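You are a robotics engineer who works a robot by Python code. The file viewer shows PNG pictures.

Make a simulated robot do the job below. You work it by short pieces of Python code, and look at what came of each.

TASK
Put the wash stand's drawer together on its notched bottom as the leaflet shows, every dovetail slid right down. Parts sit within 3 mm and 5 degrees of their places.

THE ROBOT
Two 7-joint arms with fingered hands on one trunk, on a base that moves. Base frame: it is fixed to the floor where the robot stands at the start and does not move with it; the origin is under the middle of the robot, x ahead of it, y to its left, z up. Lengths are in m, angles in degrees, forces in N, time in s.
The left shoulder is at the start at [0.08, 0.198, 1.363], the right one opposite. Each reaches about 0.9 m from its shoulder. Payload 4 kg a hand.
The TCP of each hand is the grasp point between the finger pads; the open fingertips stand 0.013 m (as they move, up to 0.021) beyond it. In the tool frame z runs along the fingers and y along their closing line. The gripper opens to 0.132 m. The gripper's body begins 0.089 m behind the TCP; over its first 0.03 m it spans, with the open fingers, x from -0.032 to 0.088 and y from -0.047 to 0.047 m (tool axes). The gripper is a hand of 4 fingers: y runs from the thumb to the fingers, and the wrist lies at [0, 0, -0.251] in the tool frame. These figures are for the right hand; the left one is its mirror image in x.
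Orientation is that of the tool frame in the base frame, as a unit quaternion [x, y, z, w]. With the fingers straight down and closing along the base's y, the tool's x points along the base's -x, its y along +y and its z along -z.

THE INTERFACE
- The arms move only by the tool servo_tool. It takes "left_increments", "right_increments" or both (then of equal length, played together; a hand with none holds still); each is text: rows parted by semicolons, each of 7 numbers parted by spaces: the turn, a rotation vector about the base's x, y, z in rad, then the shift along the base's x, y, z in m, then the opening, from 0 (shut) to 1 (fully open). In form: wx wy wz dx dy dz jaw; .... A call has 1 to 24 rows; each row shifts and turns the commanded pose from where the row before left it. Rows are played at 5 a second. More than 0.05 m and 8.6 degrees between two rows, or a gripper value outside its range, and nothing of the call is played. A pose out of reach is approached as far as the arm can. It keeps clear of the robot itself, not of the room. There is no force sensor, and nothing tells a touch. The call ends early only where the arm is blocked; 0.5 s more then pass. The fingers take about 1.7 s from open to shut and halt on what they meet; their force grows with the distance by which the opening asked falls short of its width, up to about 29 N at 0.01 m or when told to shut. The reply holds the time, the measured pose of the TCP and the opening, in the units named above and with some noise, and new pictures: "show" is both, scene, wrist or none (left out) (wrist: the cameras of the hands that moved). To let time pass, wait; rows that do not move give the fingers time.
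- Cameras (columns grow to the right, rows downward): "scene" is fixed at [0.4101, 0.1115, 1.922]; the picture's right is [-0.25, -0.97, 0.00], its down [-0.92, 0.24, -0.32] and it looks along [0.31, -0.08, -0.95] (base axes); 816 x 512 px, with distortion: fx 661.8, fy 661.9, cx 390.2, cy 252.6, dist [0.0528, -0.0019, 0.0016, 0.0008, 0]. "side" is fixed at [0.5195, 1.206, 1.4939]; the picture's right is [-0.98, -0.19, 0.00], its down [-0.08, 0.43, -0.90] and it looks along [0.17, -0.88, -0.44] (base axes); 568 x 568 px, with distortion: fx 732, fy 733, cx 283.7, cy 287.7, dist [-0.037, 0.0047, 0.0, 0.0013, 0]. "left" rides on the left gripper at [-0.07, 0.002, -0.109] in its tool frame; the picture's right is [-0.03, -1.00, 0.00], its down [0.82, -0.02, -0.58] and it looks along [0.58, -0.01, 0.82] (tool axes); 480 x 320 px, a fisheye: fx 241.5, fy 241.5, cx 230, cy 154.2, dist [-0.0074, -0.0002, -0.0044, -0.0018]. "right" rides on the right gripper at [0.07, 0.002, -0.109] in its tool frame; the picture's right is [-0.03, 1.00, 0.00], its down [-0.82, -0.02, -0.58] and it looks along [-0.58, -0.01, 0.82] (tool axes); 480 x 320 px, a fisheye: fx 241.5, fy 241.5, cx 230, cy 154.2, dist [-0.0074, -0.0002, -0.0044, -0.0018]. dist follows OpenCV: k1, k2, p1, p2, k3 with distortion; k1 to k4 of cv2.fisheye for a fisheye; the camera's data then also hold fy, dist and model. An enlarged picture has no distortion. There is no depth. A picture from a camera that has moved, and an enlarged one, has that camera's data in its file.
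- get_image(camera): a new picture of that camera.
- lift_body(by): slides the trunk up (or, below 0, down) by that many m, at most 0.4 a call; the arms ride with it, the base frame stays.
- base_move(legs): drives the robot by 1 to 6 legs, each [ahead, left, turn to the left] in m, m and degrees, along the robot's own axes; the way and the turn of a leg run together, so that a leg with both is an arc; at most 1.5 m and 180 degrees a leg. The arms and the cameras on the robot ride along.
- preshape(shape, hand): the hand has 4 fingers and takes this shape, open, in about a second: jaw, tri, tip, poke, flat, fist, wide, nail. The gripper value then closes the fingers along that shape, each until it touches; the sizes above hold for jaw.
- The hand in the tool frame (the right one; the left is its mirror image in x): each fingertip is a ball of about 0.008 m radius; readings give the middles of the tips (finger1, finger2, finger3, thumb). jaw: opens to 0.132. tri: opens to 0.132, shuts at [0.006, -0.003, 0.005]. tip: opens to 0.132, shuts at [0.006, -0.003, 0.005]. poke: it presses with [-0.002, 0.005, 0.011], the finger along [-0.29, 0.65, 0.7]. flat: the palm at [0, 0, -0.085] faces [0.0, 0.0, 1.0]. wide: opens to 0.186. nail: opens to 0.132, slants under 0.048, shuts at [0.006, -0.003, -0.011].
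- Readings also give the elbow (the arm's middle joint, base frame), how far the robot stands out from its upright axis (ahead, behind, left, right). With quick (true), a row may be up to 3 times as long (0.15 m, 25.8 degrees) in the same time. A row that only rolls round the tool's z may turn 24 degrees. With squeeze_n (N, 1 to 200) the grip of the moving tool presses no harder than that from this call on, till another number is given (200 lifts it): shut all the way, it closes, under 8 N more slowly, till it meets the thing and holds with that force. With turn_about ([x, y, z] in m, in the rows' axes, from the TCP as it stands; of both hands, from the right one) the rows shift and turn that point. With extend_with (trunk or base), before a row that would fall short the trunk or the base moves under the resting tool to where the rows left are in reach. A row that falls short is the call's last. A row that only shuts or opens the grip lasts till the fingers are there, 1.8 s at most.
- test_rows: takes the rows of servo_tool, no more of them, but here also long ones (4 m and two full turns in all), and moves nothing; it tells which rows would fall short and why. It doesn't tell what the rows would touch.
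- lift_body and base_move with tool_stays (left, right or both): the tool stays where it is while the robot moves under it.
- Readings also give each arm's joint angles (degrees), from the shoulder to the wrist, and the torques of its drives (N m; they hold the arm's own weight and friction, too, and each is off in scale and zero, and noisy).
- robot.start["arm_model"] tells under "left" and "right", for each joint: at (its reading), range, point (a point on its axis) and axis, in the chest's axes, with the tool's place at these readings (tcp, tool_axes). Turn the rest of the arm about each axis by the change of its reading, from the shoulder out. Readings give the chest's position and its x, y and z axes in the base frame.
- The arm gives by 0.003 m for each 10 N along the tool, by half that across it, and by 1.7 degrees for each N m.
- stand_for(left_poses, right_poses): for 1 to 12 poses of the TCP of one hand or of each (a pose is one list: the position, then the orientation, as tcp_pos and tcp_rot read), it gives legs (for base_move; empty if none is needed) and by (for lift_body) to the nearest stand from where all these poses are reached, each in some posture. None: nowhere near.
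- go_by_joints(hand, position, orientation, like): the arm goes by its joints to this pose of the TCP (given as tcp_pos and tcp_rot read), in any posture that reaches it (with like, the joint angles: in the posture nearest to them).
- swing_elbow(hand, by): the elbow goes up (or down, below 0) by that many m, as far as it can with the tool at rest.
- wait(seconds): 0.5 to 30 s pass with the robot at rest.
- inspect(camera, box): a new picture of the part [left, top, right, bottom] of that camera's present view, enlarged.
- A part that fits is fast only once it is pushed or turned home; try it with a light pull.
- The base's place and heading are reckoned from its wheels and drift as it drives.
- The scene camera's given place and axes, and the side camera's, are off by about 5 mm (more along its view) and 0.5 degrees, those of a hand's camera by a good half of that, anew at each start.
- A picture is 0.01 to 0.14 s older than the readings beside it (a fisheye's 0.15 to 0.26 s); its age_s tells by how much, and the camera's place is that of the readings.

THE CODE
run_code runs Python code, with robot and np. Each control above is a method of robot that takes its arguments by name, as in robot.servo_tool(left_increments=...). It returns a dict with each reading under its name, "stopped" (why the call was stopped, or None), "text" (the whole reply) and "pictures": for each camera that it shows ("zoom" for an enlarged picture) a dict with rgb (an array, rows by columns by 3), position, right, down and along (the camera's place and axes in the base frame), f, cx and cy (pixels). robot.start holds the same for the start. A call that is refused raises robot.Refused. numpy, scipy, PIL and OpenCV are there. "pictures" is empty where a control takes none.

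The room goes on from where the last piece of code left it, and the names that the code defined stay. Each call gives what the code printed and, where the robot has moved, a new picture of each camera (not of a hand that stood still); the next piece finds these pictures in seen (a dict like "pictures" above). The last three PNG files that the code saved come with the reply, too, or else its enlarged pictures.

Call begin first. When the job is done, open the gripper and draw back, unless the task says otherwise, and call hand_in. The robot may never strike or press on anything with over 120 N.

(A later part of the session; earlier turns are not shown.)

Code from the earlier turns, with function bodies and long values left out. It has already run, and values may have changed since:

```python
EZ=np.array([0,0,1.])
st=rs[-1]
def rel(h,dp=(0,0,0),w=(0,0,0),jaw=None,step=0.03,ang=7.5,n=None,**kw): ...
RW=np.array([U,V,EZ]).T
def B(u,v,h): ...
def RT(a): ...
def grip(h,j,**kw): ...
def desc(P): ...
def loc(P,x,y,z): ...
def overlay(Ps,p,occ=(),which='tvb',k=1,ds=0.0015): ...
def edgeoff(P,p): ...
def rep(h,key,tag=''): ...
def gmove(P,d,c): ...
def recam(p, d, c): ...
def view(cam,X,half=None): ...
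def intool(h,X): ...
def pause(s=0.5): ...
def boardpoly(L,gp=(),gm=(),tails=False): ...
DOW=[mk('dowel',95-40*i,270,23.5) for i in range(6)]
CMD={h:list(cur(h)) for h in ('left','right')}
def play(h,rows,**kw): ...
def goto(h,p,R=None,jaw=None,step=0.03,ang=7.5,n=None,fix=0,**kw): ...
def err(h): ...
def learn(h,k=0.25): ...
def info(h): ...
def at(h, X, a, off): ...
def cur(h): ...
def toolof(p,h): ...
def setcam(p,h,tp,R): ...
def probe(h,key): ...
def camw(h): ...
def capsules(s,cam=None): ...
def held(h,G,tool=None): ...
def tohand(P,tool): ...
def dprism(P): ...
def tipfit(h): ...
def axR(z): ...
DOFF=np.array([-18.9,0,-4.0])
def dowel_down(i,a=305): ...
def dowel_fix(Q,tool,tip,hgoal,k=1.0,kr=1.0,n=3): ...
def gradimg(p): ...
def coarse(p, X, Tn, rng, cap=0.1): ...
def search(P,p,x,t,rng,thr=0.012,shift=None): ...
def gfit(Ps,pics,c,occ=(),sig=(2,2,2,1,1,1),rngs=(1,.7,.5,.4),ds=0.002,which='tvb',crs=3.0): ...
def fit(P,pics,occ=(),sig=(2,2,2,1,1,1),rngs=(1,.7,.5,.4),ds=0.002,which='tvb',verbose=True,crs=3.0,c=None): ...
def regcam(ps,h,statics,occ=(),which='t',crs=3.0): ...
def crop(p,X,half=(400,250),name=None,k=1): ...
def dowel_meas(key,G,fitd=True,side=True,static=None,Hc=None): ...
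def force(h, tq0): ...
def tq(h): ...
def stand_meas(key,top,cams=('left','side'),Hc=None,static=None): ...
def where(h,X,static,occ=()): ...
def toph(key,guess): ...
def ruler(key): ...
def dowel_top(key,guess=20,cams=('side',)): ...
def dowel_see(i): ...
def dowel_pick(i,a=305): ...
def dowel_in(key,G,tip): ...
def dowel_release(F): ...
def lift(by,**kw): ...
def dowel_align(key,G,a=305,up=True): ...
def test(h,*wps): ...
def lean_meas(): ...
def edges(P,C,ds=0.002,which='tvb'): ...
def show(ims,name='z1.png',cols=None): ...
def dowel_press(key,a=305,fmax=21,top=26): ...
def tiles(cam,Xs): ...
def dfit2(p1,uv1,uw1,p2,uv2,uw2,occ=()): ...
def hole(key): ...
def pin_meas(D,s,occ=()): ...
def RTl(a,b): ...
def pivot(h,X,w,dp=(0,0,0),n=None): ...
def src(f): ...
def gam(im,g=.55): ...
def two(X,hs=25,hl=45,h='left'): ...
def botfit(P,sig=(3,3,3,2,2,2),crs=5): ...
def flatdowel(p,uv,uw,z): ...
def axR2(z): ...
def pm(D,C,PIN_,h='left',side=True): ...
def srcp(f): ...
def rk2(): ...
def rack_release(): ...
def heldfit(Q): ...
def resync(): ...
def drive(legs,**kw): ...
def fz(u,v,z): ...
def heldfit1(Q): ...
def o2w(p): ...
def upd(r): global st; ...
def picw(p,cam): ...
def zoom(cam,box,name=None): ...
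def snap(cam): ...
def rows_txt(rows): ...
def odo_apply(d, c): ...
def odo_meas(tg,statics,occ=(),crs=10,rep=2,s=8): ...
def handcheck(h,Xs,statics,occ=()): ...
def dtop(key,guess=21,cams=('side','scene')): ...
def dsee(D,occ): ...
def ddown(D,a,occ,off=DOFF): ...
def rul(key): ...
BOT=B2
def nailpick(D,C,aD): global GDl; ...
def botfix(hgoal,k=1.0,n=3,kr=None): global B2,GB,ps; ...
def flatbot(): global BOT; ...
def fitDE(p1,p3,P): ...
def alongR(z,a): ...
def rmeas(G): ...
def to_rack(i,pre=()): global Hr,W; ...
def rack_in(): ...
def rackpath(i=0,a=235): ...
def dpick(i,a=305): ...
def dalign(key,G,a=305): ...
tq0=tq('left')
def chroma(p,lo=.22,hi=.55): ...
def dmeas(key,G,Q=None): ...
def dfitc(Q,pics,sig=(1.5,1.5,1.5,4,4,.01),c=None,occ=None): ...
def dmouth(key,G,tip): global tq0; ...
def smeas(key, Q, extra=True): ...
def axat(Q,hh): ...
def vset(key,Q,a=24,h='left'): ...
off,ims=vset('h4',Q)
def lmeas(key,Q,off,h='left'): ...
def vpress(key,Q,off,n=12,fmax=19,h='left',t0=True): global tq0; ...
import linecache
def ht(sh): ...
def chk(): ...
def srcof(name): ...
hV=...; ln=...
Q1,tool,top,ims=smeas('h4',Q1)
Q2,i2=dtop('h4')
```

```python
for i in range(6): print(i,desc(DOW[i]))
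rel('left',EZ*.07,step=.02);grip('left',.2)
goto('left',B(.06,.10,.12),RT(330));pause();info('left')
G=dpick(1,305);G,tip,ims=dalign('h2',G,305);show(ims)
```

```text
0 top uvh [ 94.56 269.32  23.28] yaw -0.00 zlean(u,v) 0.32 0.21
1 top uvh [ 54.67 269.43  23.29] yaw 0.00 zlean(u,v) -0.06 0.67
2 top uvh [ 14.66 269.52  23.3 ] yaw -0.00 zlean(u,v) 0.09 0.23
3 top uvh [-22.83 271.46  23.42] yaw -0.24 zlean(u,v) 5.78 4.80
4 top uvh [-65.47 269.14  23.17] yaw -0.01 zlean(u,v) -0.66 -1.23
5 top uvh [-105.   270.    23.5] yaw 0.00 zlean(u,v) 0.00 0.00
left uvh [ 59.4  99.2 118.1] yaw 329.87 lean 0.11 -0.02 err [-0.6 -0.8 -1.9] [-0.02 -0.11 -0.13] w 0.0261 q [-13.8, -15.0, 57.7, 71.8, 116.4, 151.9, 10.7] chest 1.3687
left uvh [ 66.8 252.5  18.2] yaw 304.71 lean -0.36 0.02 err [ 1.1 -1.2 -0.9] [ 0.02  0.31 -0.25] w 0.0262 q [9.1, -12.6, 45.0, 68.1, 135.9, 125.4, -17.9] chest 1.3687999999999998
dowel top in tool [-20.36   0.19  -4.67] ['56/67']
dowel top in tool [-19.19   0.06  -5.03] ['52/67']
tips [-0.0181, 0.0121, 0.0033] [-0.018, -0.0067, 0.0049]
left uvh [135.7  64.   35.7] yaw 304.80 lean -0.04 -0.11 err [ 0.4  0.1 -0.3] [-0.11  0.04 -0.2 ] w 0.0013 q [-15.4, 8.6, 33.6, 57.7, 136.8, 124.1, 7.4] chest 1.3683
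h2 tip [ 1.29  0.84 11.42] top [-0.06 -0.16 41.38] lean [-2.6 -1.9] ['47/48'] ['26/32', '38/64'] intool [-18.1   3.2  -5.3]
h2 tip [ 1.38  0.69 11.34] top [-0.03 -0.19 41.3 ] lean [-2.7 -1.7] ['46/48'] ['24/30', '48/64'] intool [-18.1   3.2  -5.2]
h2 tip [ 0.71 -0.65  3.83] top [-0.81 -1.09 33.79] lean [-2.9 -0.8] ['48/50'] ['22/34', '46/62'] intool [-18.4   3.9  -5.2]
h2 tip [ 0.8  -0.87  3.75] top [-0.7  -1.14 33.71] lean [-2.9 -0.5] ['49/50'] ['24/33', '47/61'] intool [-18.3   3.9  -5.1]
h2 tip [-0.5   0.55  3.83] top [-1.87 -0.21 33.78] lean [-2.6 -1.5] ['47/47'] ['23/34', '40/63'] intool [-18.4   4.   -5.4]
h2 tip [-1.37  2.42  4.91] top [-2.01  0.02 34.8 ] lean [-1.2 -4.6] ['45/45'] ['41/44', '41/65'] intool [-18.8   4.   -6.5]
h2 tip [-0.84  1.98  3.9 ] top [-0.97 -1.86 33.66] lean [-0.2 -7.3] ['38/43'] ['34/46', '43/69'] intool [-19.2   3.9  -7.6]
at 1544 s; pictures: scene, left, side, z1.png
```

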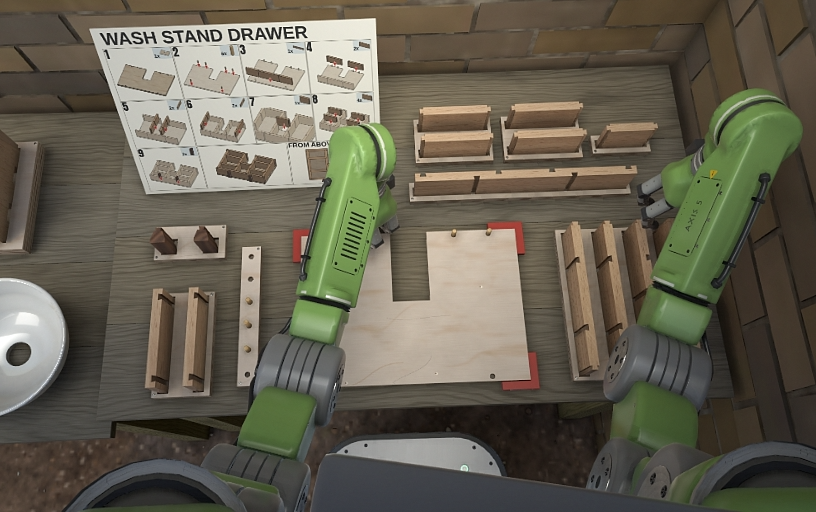

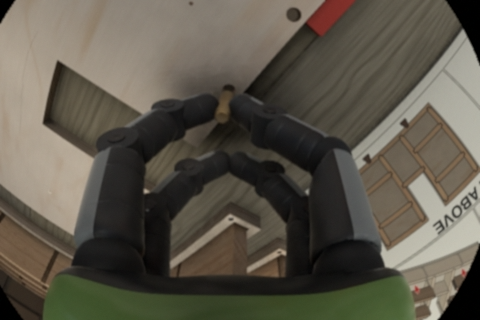

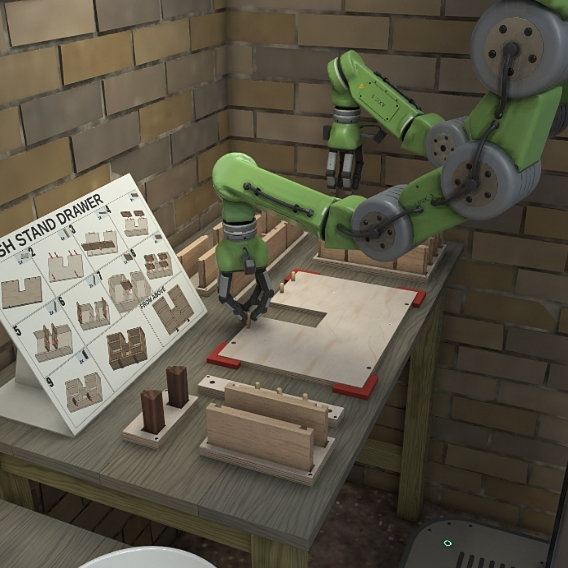

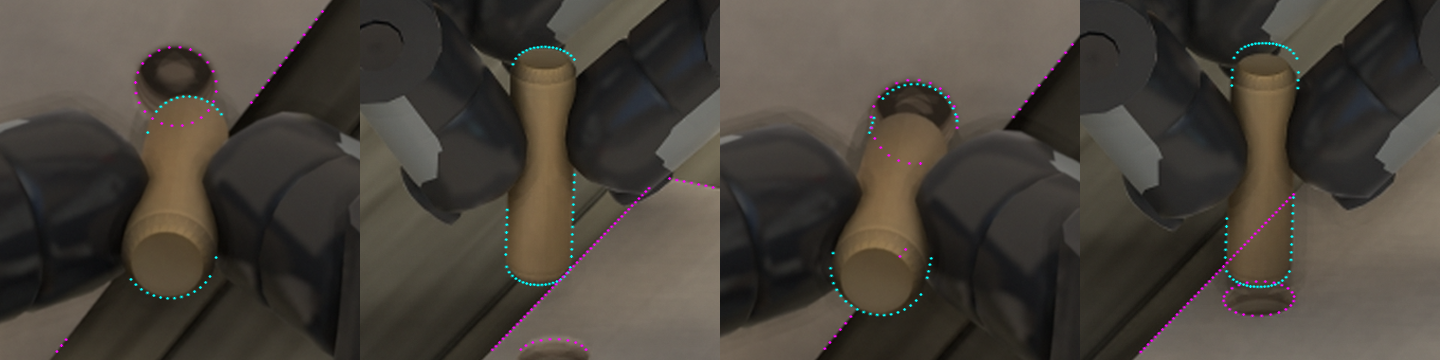

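```python
rel('left',EZ*.003,n=2);pause()
G=dict(sh='dowel',t=np.array([-18.3,3.9,-5.1])/1000,R=np.diag([1.,-1,-1]))
Q,tool,tip,ims=dmeas('h2',G);G=tohand(Q,tool);Q,tool,tip,i2=dmeas('h2',G);G=tohand(Q,tool)
print(st['left_fingertips']);show(ims+i2)
```

```text
h2 tip [ 1.   -3.24  4.5 ] top [-0.45 -3.88 34.46] lean [-2.8 -1.2] ['48/51'] ['24/30', '48/63'] intool [-18.3   3.9  -5.3]
h2 tip [ 1.1  -3.39  4.41] top [-0.46 -3.94 34.37] lean [-3.  -1.1] ['48/50'] ['23/29', '47/63'] intool [-18.3   3.9  -5.2]
[[-0.0182, 0.013, 0.0058], [0.0176, 0.0047, 0.0052], [0.0184, -0.0069, 0.0039], [-0.018, -0.0067, 0.0049]]
at 1545 s; pictures: scene, side, z1.png
```

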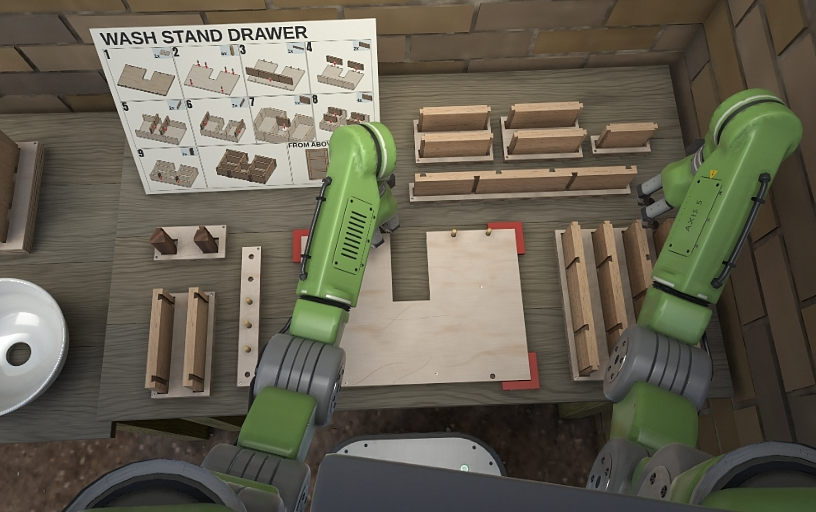

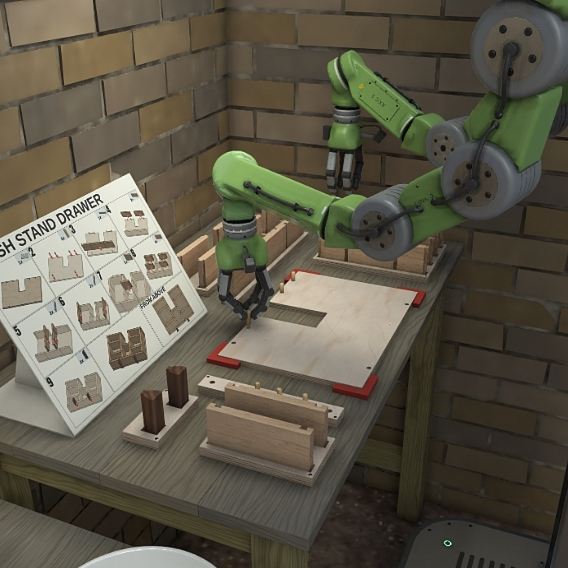

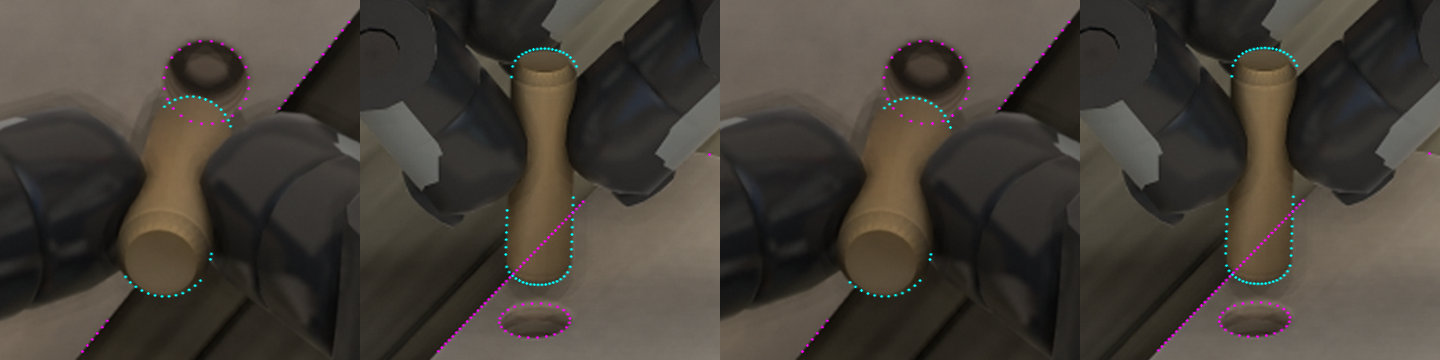

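```python
def gmeas(key,G,st_=None):
    # dowel taken as fixed in the hand; only the hand is measured
    Hc=hole(key);P=held('left',G);p=view('left',(Hc+P['t'])/2,45);P=held('left',G,toolof(p,'left'))
    (p,),d,inl=regcam([p],'left',[BOT],occ=[dprism(P)]);tool=toolof(p,'left');Q=held('left',G,tool)
    q=view('side',Q['t']-[0,0,.015],20);Qs=dfitc(Q,[q],sig=(1,1,1,2,2,.01))
    tip=(loc(Q,0,0,-30)-Hc)@RW*1000;z=Q['R'][:,2]@RW
    print(key,'tip',np.round(tip,2),'lean',np.round(np.degrees(z[:2]),1),inl,'| side says tip',np.round((loc(Qs,0,0,-30)-Hc)@RW*1000,2),'lean',np.round(np.degrees((Qs['R'][:,2]@RW)[:2]),1),Qs['inl'])
    return Q,tool,tip,[overlay([Q,BOT],crop(x,loc(Q,0,0,-17),(hw,hw),k=180/hw),which='t',ds=.001) for x,hw in zip((p,q),(150,170))]
dowel_fix(Q,tool,tip+[0,1.5,0],8,k=1,kr=1,n=4)
Q,tool,tip,ims=dmeas('h2',G);G=tohand(Q,tool)
for k in range(5):
    dowel_fix(Q,tool,tip,3,k=.75,kr=0,n=2)
    Q,tool,tip,i2=gmeas('h2',G)
    if np.hypot(*tip[:2])<.45 and tip[2]<4: break
show(ims+i2)
```

```text
h2 tip [-0.27 -0.34  8.98] top [ 0.16 -0.63 38.98] lean [ 0.8 -0.6] ['50/51'] ['30/37', '38/65'] intool [-18.6   3.9  -5.6]
h2 tip [ 0.21 -0.17  1.93] lean [ 0.8 -0.6] ['39/45'] | side says tip [ 0.77 -1.35  2.32] lean [-0.7  2.6] ['60/64']
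at 1548 s; pictures: scene, left, side, z1.png
```

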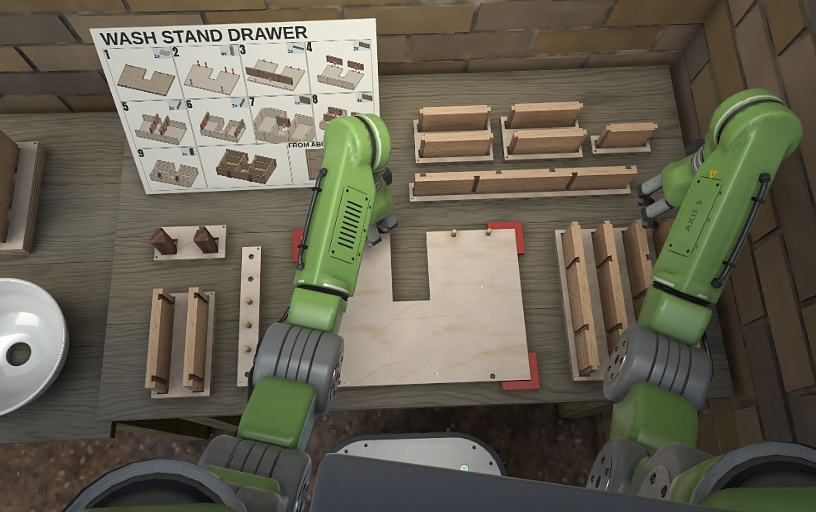

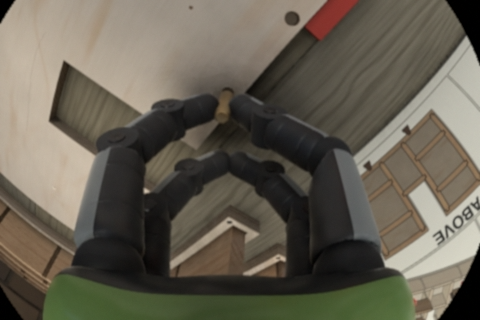

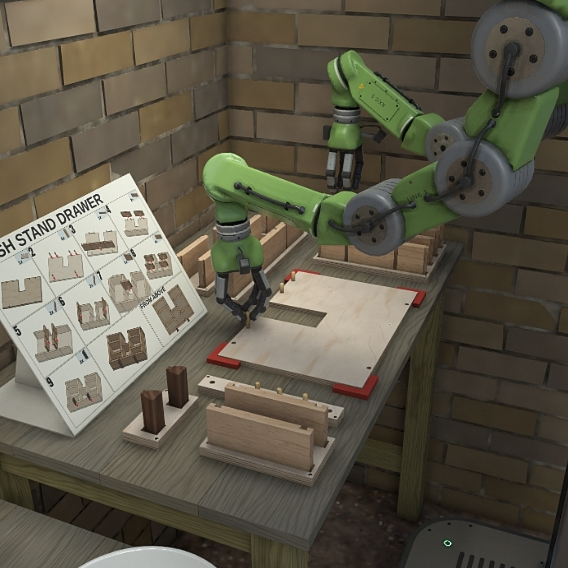

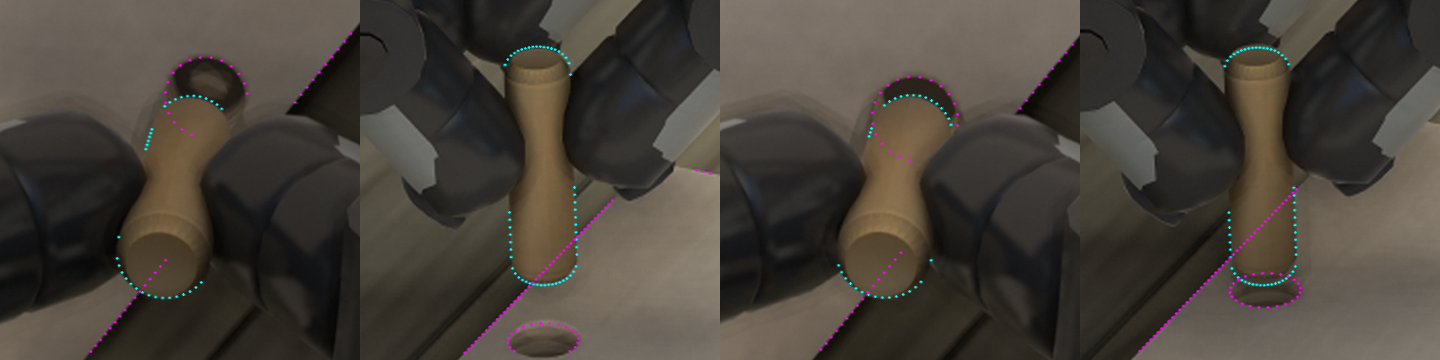

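```python
def dmouth2(key,G,tip):
    global tq0
    tq0=tq('left');rel('left',RW@np.array([-tip[0]*.5,-tip[1]*.5,-.6-tip[2]])/1000,n=3);pause();ims=[]
    for k in range(6):
        Q,tool,tip,i1=gmeas(key,G);F=force('left',tq0);print('   F',np.round(F,1));ims+=i1
        if F[2]>2.6 or (F[2]>1.5 and tip[2]<-1.8) or tip[2]<-3.5: break
        rel('left',RW@np.r_[np.clip(-tip[:2]*.4,-.4,.4),-1.3]/1000,n=2);pause()
    return Q,tip,F,ims
Q,tip,F,ims=dmouth2('h2',G,tip);show(ims[0::2]+ims[1::2],cols=len(ims)//2)
```

```text
h2 tip [ 0.02 -0.65 -0.47] lean [ 0.7 -0.5] ['39/42'] | side says tip [ 0.59 -1.17 -0.54] lean [-0.3  1.6] ['58/64']
   F [ 0.6 -0.1 -0. ]
h2 tip [-0.74  0.2  -0.82] lean [ 0.7 -0.7] ['33/34'] | side says tip [-0.25  0.42 -1.2 ] lean [ 1.  -0.1] ['45/48']
   F [-0.4  0.6  2.1]
h2 tip [ 0.26 -1.31 -2.59] lean [ 0.8 -0.6] ['41/43'] | side says tip [ 0.68 -1.36 -2.36] lean [ 1.6 -0.1] ['41/43']
   F [-0.9  0.7  3.1]
at 1552 s; pictures: scene, left, side, z1.png
```

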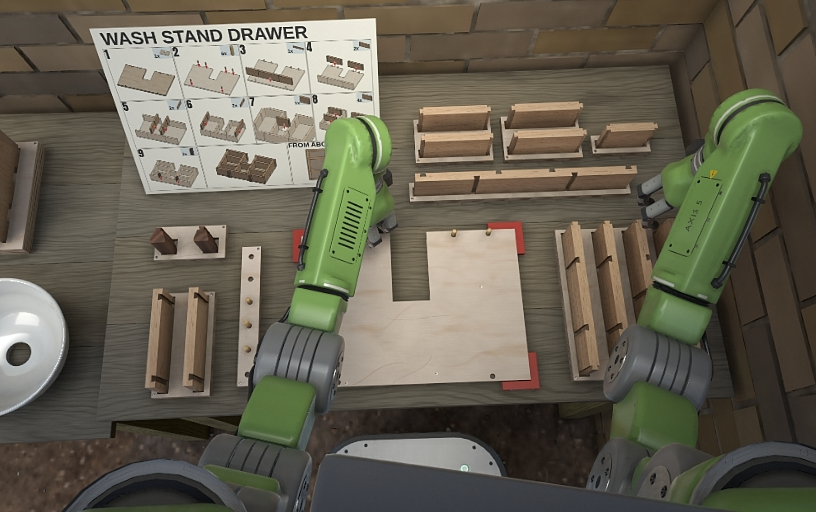

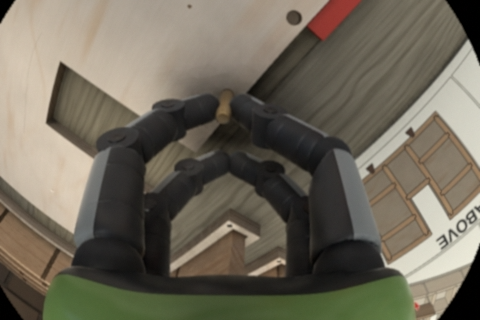

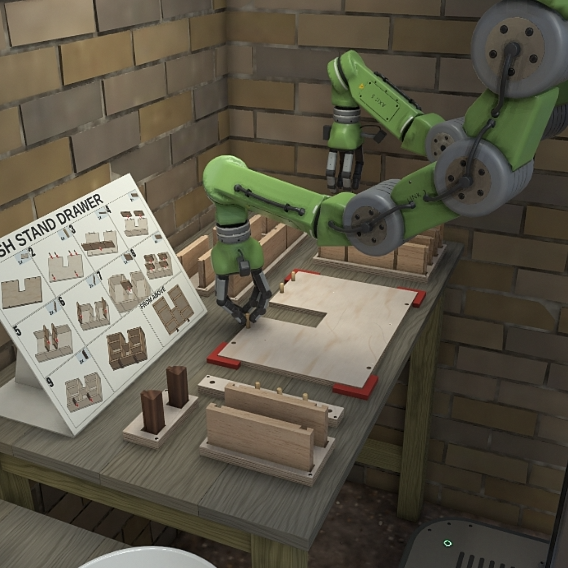

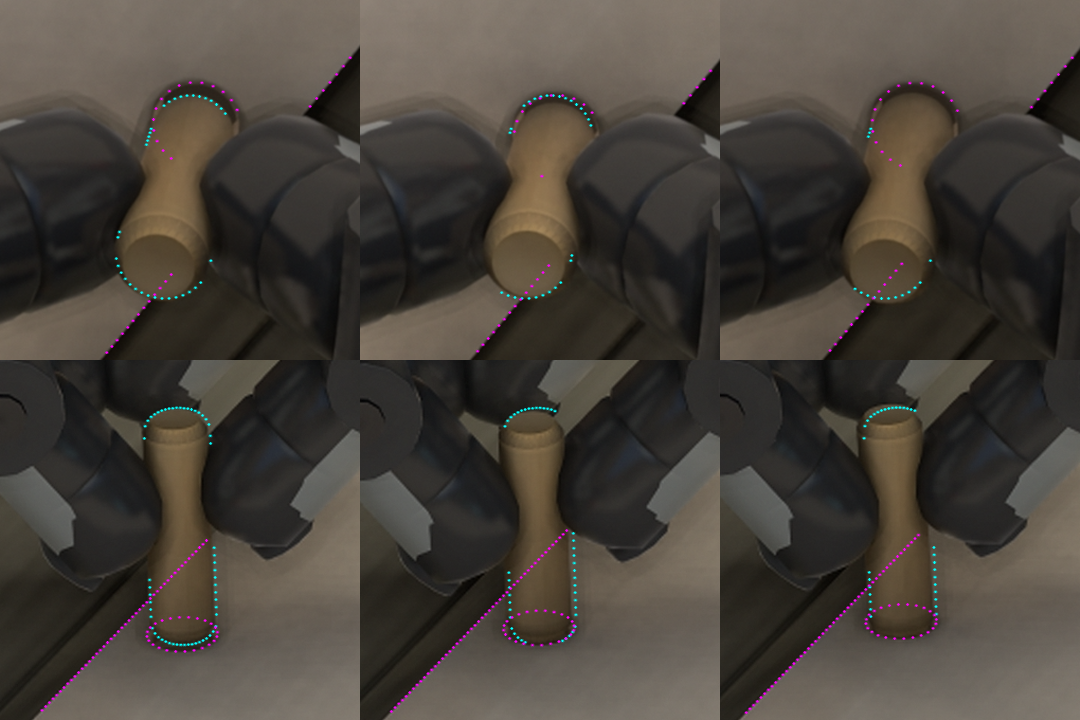

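```python
def drelease(key,Q):
    rel('left',jaw=.12,n=4);grip('left',.14);pause();print(st['left_fingertips'])
    rel('left',EZ*.007,n=2);pause()
    Q=dict(sh='dowel',t=hole(key)+Q['R'][:,2]*.028,R=Q['R'])
    Q,tool,top,ims=smeas(key,Q);return Q,tool,top,ims
Q,tool,top,ims=drelease('h2',Q);show(ims)
```

```text
[[-0.0179, 0.0166, 0.0056], [0.0183, 0.0163, 0.0053], [0.0182, -0.0168, 0.0052], [-0.018, -0.0176, 0.005]]
h2 top [ 1.34 -1.54 27.71] lean [ 2.8 -2.7] ['59/62'] ['91/100', '83/91'] intool [-17.7   3.2   0.1]
at 1557 s; pictures: scene, left, side, z1.png
```

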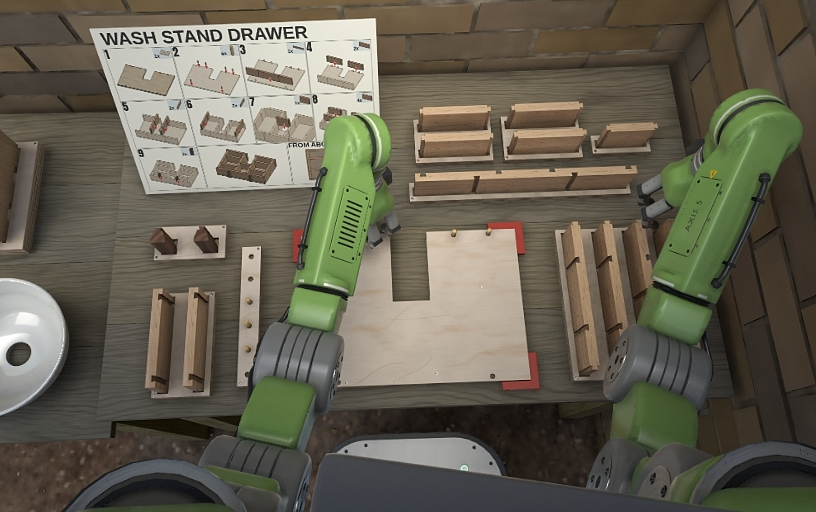

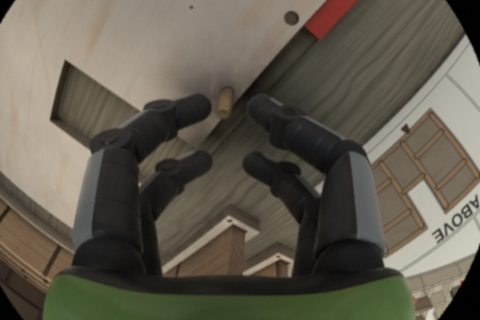

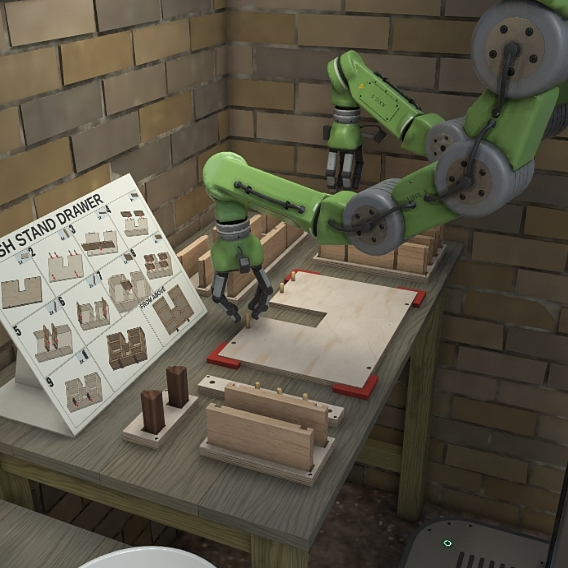

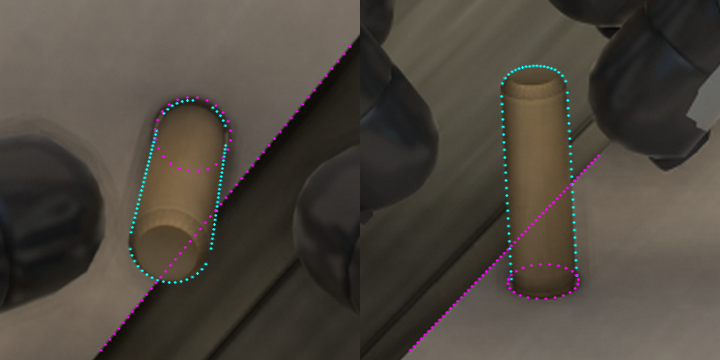

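```python
print(srcof('axat'))
def dright(key,Q,tool):
    Hc=hole(key);R=CMD['left'][1]
    c=(axat(Q,19)-tool[0])@tool[1]*1000
    rel('left',R@np.array([c[0]-1,c[1],c[2]-5])/1000,n=3);grip('left',0,squeeze_n=200);pause()
    Q,tool,top,ims=smeas(key,Q)
    for k in range(7):
        o=(axat(Q,19)-Hc)@RW*1000;c=(axat(Q,19)-tool[0])@tool[1]*1000
        if np.hypot(*top[:2])<.7 or top[:2]@(R[:,0]@RW)[:2]<.3: break
        gap=max(7.0-c[0],0);mv=-R[:,0]*gap-RW@np.r_[o[:2],0]*.55+R[:,1]*c[1]*.5*(gap>1)
        rel('left',mv/1000,n=2);pause();Q,tool,top,i1=smeas(key,Q);ims+=i1
    rel('left',R[:,0]*.004,n=2);grip('left',.2);rel('left',EZ*.03,n=3);goto('left',*at('left',Hc+[0,0,.048],CMD['left'][1],[-14,0,13]),n=3);pause()
    Q=dict(sh='dowel',t=Hc+[0,0,.0275],R=RW);Q,tool,top,i1=smeas(key,Q);Q,tool,top,i1=smeas(key,Q)
    return Q,tool,top,ims+i1
Q,tool,top,ims=dright('h2',Q,tool);show(ims[0::2]+ims[1::2],cols=len(ims)//2)
```

```text
code178: def axat(Q,hh): return Q['t']+Q['R'][:,2]*(ZB+hh/1000-Q['t'][2])/Q['R'][2,2]
h2 top [ 1.3  -2.85 27.37] lean [ 3.7 -5.3] ['6/9'] ['59/70', '12/30'] intool [ 3.4  0.5 -1.7]
h2 top [ 0.78 -0.23 28.16] lean [ 1.8 -1.1] ['8/10'] ['71/89', '28/30'] intool [ 6.8  0.7 -3.3]
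h2 top [ 0.79 -0.15 28.18] lean [ 1.7 -0.8] ['8/8'] ['71/89', '29/30'] intool [ 6.8  0.6 -3.3]
h2 top [ 0.93 -1.21 27.29] lean [ 3.2 -1.8] ['8/11'] ['60/75', '7/24'] intool [ 7.8  0.1 -2.6]
h2 top [ 0.83 -0.8  27.39] lean [ 3.  -1.1] ['9/11'] ['61/77', '14/31'] intool [ 7.7  0.2 -2.4]
h2 top [ 0.68 -0.72 27.34] lean [ 2.8 -0.9] ['9/11'] ['64/74', '9/24'] intool [ 7.5  0.2 -2.3]
h2 top [-0.67  1.07 26.27] lean [0.3 3. ] ['12/13'] ['64/70', '2/13'] intool [ 6.   0.7 -0.4]
h2 top [-0.38  2.33 28.2 ] lean [-0.4  4.4] ['63/67'] ['90/97', '92/93'] intool [-14.8  -2.2  32.8]
h2 top [-0.39  2.35 28.21] lean [-0.4  4.4] ['62/63'] ['90/97', '92/93'] intool [-14.8  -2.2  32.9]
at 1570 s; pictures: scene, left, side, z1.png
```

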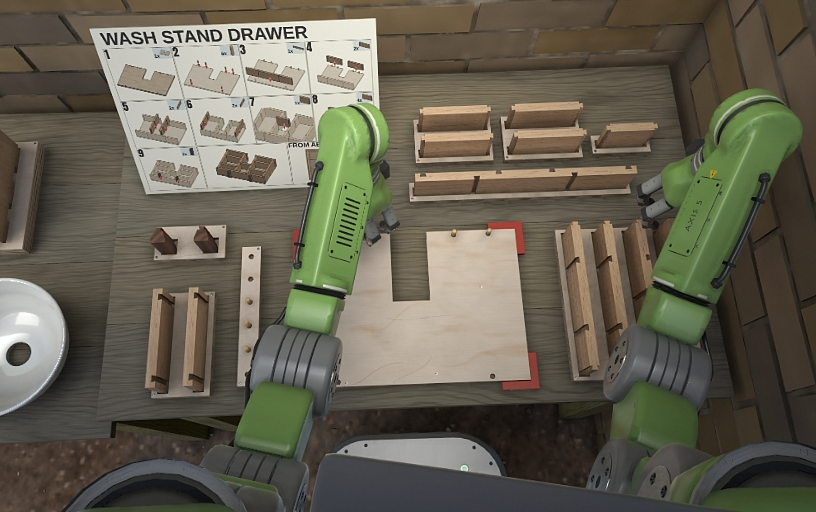

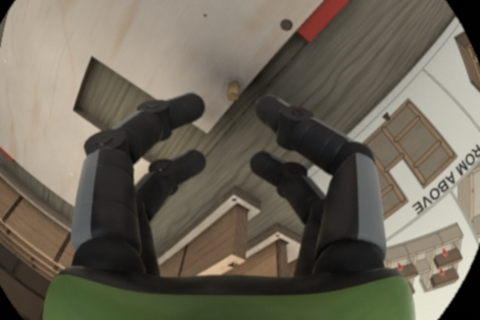

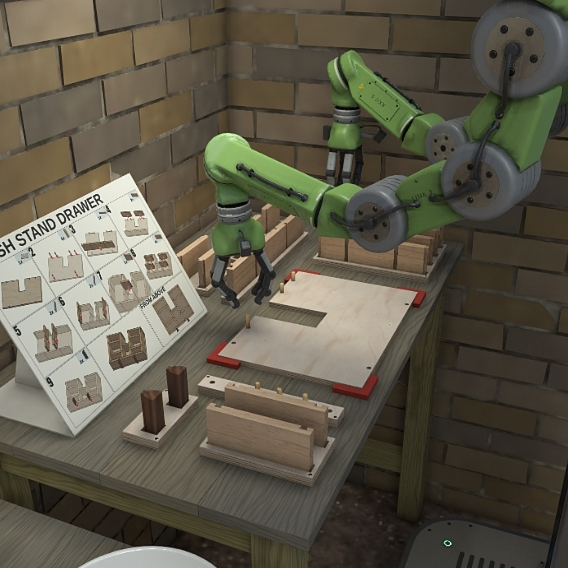

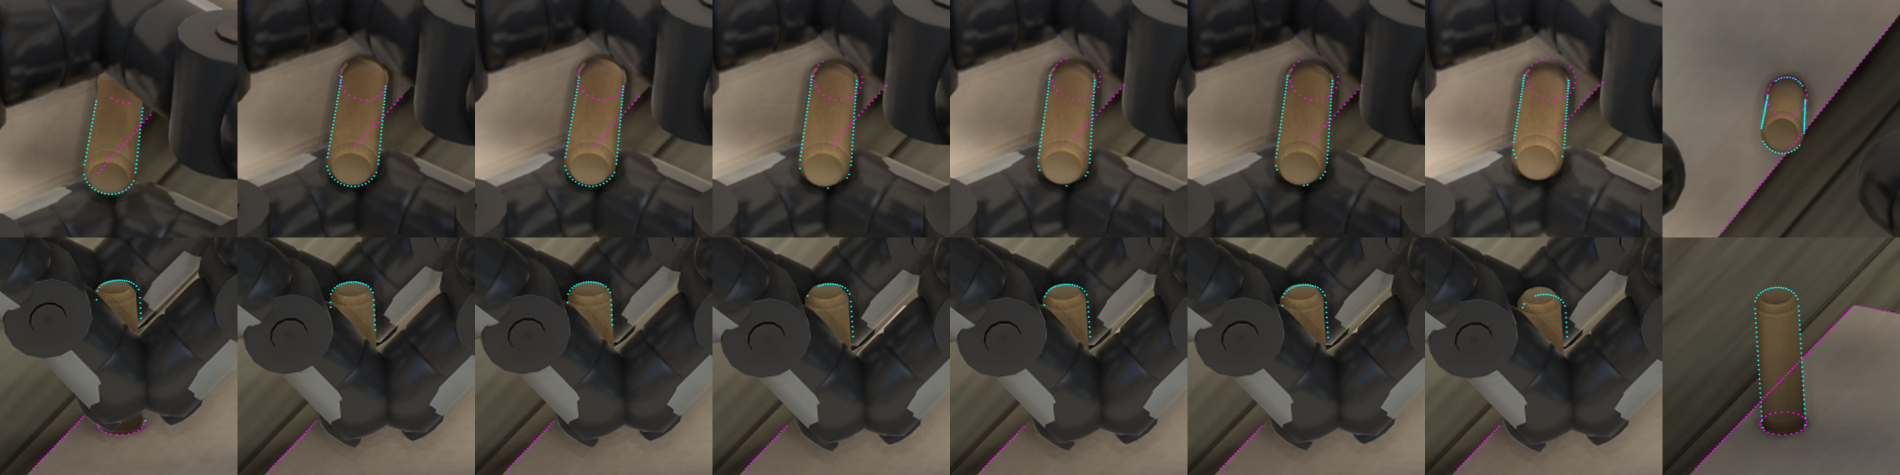

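```python
off,ims=vset('h2',Q,a=15)
tq0=tq('left')
for k in range(4):
    rel('left',-EZ*.0012,n=2);pause();F=force('left',tq0);print(np.round(F,1))
    if F[2]>1.3: break
Q1,ln,hV,i2=lmeas('h2',Q,off);print(ln,hV,Q1['inl'])
show(ims+i2)
```

```text
off [17.6    0.455 12.6  ]
left uvh [104.6  77.5  45. ] yaw 14.82 lean -0.14 0.08 err [-0.6  0.7  0.2] [ 0.08  0.14 -0.18] w 0.0001 q [-15.1, 4.3, 29.2, 72.1, 130.5, 133.6, 71.1] chest 1.3683
h2 top [-0.32  2.15 27.62] lean [-1.   5.2] ['19/30'] ['50/65', '77/78'] intool [18.7  1.4 17.6]
   top-V [1.06 0.75 4.4 ]
h2 top [ 0.11  1.33 27.27] lean [-0.8  4.8] ['19/26'] ['51/64', '66/68'] intool [17.   0.7 13.8]
   top-V [-0.82 -0.85  0.31]
h2 top [ 0.16  1.24 27.48] lean [-0.8  5. ] ['16/29'] ['48/64', '74/74'] intool [17.4  1.2 15.9]
   top-V [-0.47 -0.49  2.55]
h2 top [-0.49  2.54 28.1 ] lean [-0.8  5. ] ['28/33'] ['54/67', '71/72'] intool [17.8  1.7 14.8]
   top-V [0.24 1.49 2.14]
h2 top [-0.16  1.91 28.43] lean [-0.9  5.1] ['23/29'] ['56/67', '74/75'] intool [18.4  0.9 14. ]
   top-V [ 0.68 -0.08  1.67]
[-0.4  0.5  1.8]
[-1.2871  4.9488] 28.0 ['49/63', '69/70']
at 1583 s; pictures: scene, left, side, z1.png
```

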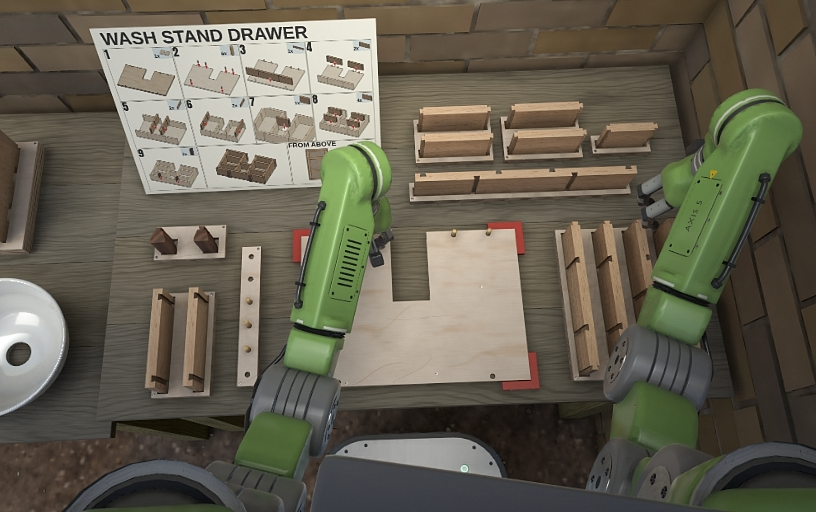

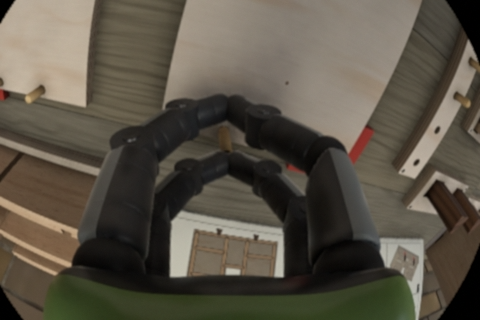

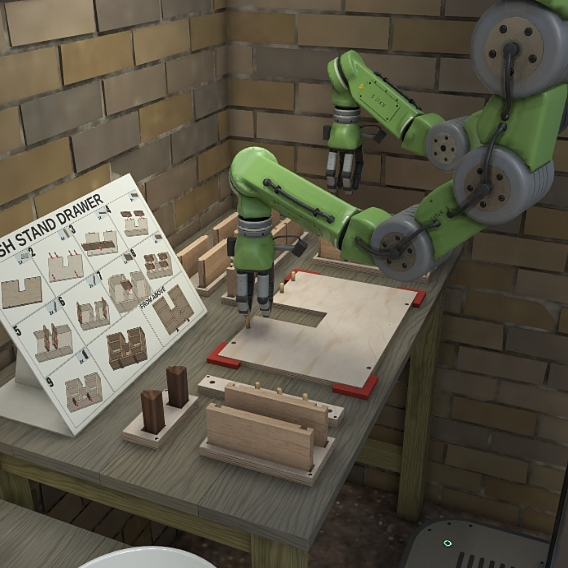

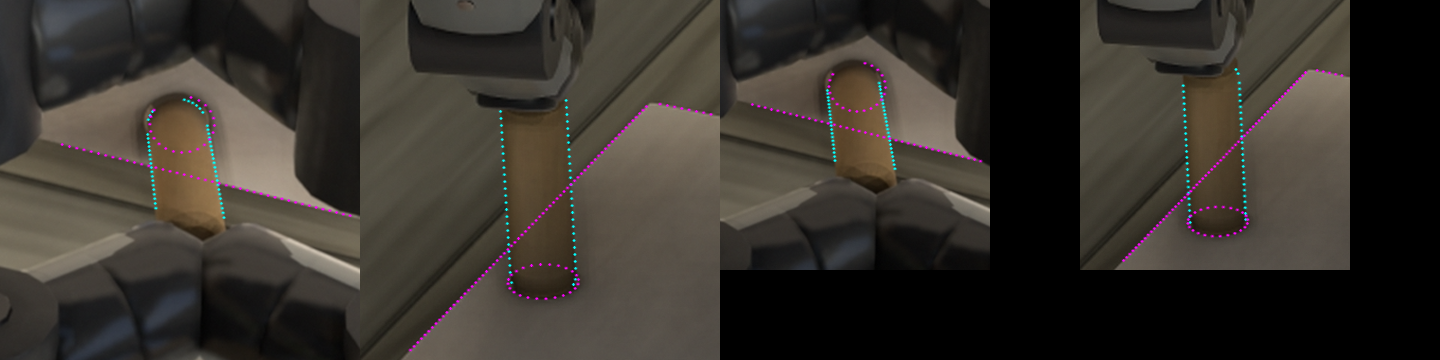

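```python
def vdrag(key,Q,off,ln,n=5,tol=1.3):
    ims=[]
    for k in range(n):
        if np.hypot(*ln)<tol: break
        o=np.radians(ln)*28;c=-o*min(.65,1.3/np.hypot(*o))
        F=force('left',tq0);rel('left',RW@np.r_[c,-.4 if F[2]<2 else 0]/1000,n=2);pause()
        Q,ln,hV,i2=lmeas(key,Q,off);ims+=i2;print('F',np.round(force('left',tq0),1),'lean',np.round(ln,1),np.round(hV,1),Q['inl'],np.round(c,1))
    return Q,ln,ims
Q1,ln,ims=vdrag('h2',Q1,off,ln);show(ims[0::2]+ims[1::2],cols=len(ims)//2)
```

```text
F [-0.   0.1  1.9] lean [-0.7  2.2] 28.0 ['49/62', '66/66'] [ 0.3 -1.3]
F [-0.3  0.1  2. ] lean [ 1.2 -0.4] 28.0 ['35/53', '67/67'] [ 0.2 -0.7]
at 1585 s; pictures: scene, side, z1.png
```

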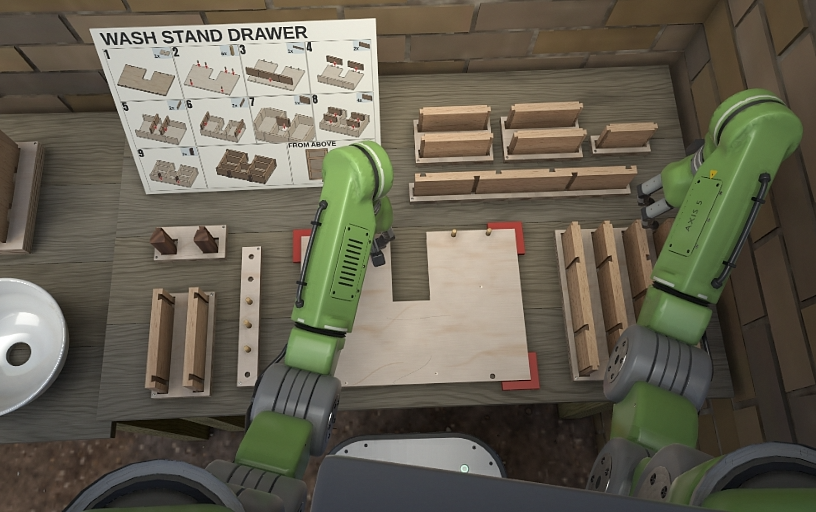

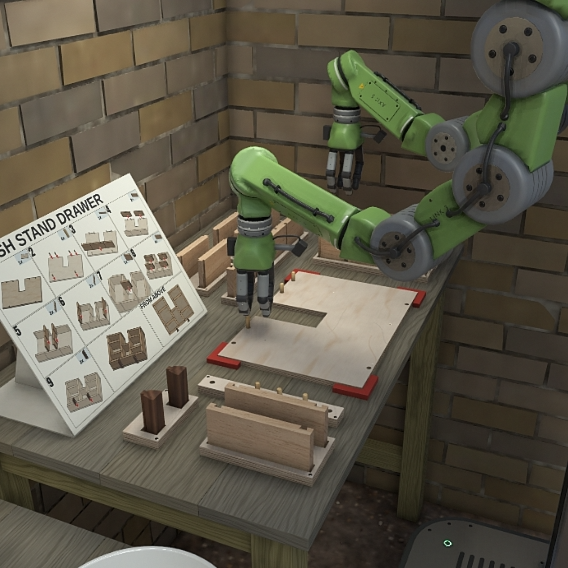

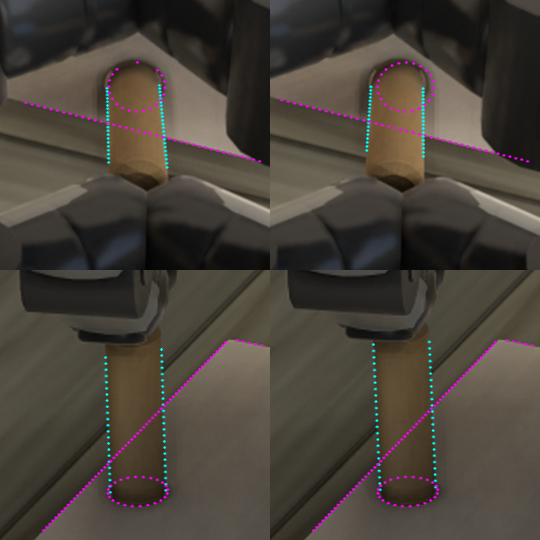

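```python
Q1,ln,hV,F,ims=vpress('h2',Q1,off,n=12,t0=False);show(ims[0::2]+ims[1::2],cols=len(ims)//2)
```

```text
F [-0.7  0.3  3.9] lean [1.5 0.2] V h 27.6 cmd 39.2 ['43/56', '66/66'] [0. 0.]
F [-1.2  0.3  6.3] lean [0.2 0.7] V h 26.9 cmd 37.7 ['40/49', '63/63'] [-0.4  0. ]
F [-2.6  0.9  9.6] lean [0.  0.8] V h 25.4 cmd 36.2 ['44/53', '59/59'] [0. 0.]
F [-3.   0.7 10.9] lean [ 0.7 -0.2] V h 25.5 cmd 34.7 ['37/42', '59/59'] [ 0.  -0.2]
F [-2.6  0.5 12.2] lean [1.8 0.6] V h 24.6 cmd 33.2 ['37/47', '53/53'] [0. 0.]
F [-2.9  0.7 11.3] lean [1.8 0.3] V h 22.4 cmd 31.7 ['36/43', '45/45'] [-0.5  0. ]
F [-3.   0.6 11.5] lean [1.6 0.4] V h 20.7 cmd 30.2 ['37/44', '46/46'] [-0.4  0. ]
F [-3.2  1.7 12. ] lean [ 0.4 -0.2] V h 19.9 cmd 28.7 ['26/29', '39/39'] [-0.3  0. ]
F [-4.   2.2 15.4] lean [1.  0.7] V h 18.4 cmd 27.2 ['34/36', '37/37'] [0. 0.]
at 1597 s; pictures: scene, left, side, z1.png
```

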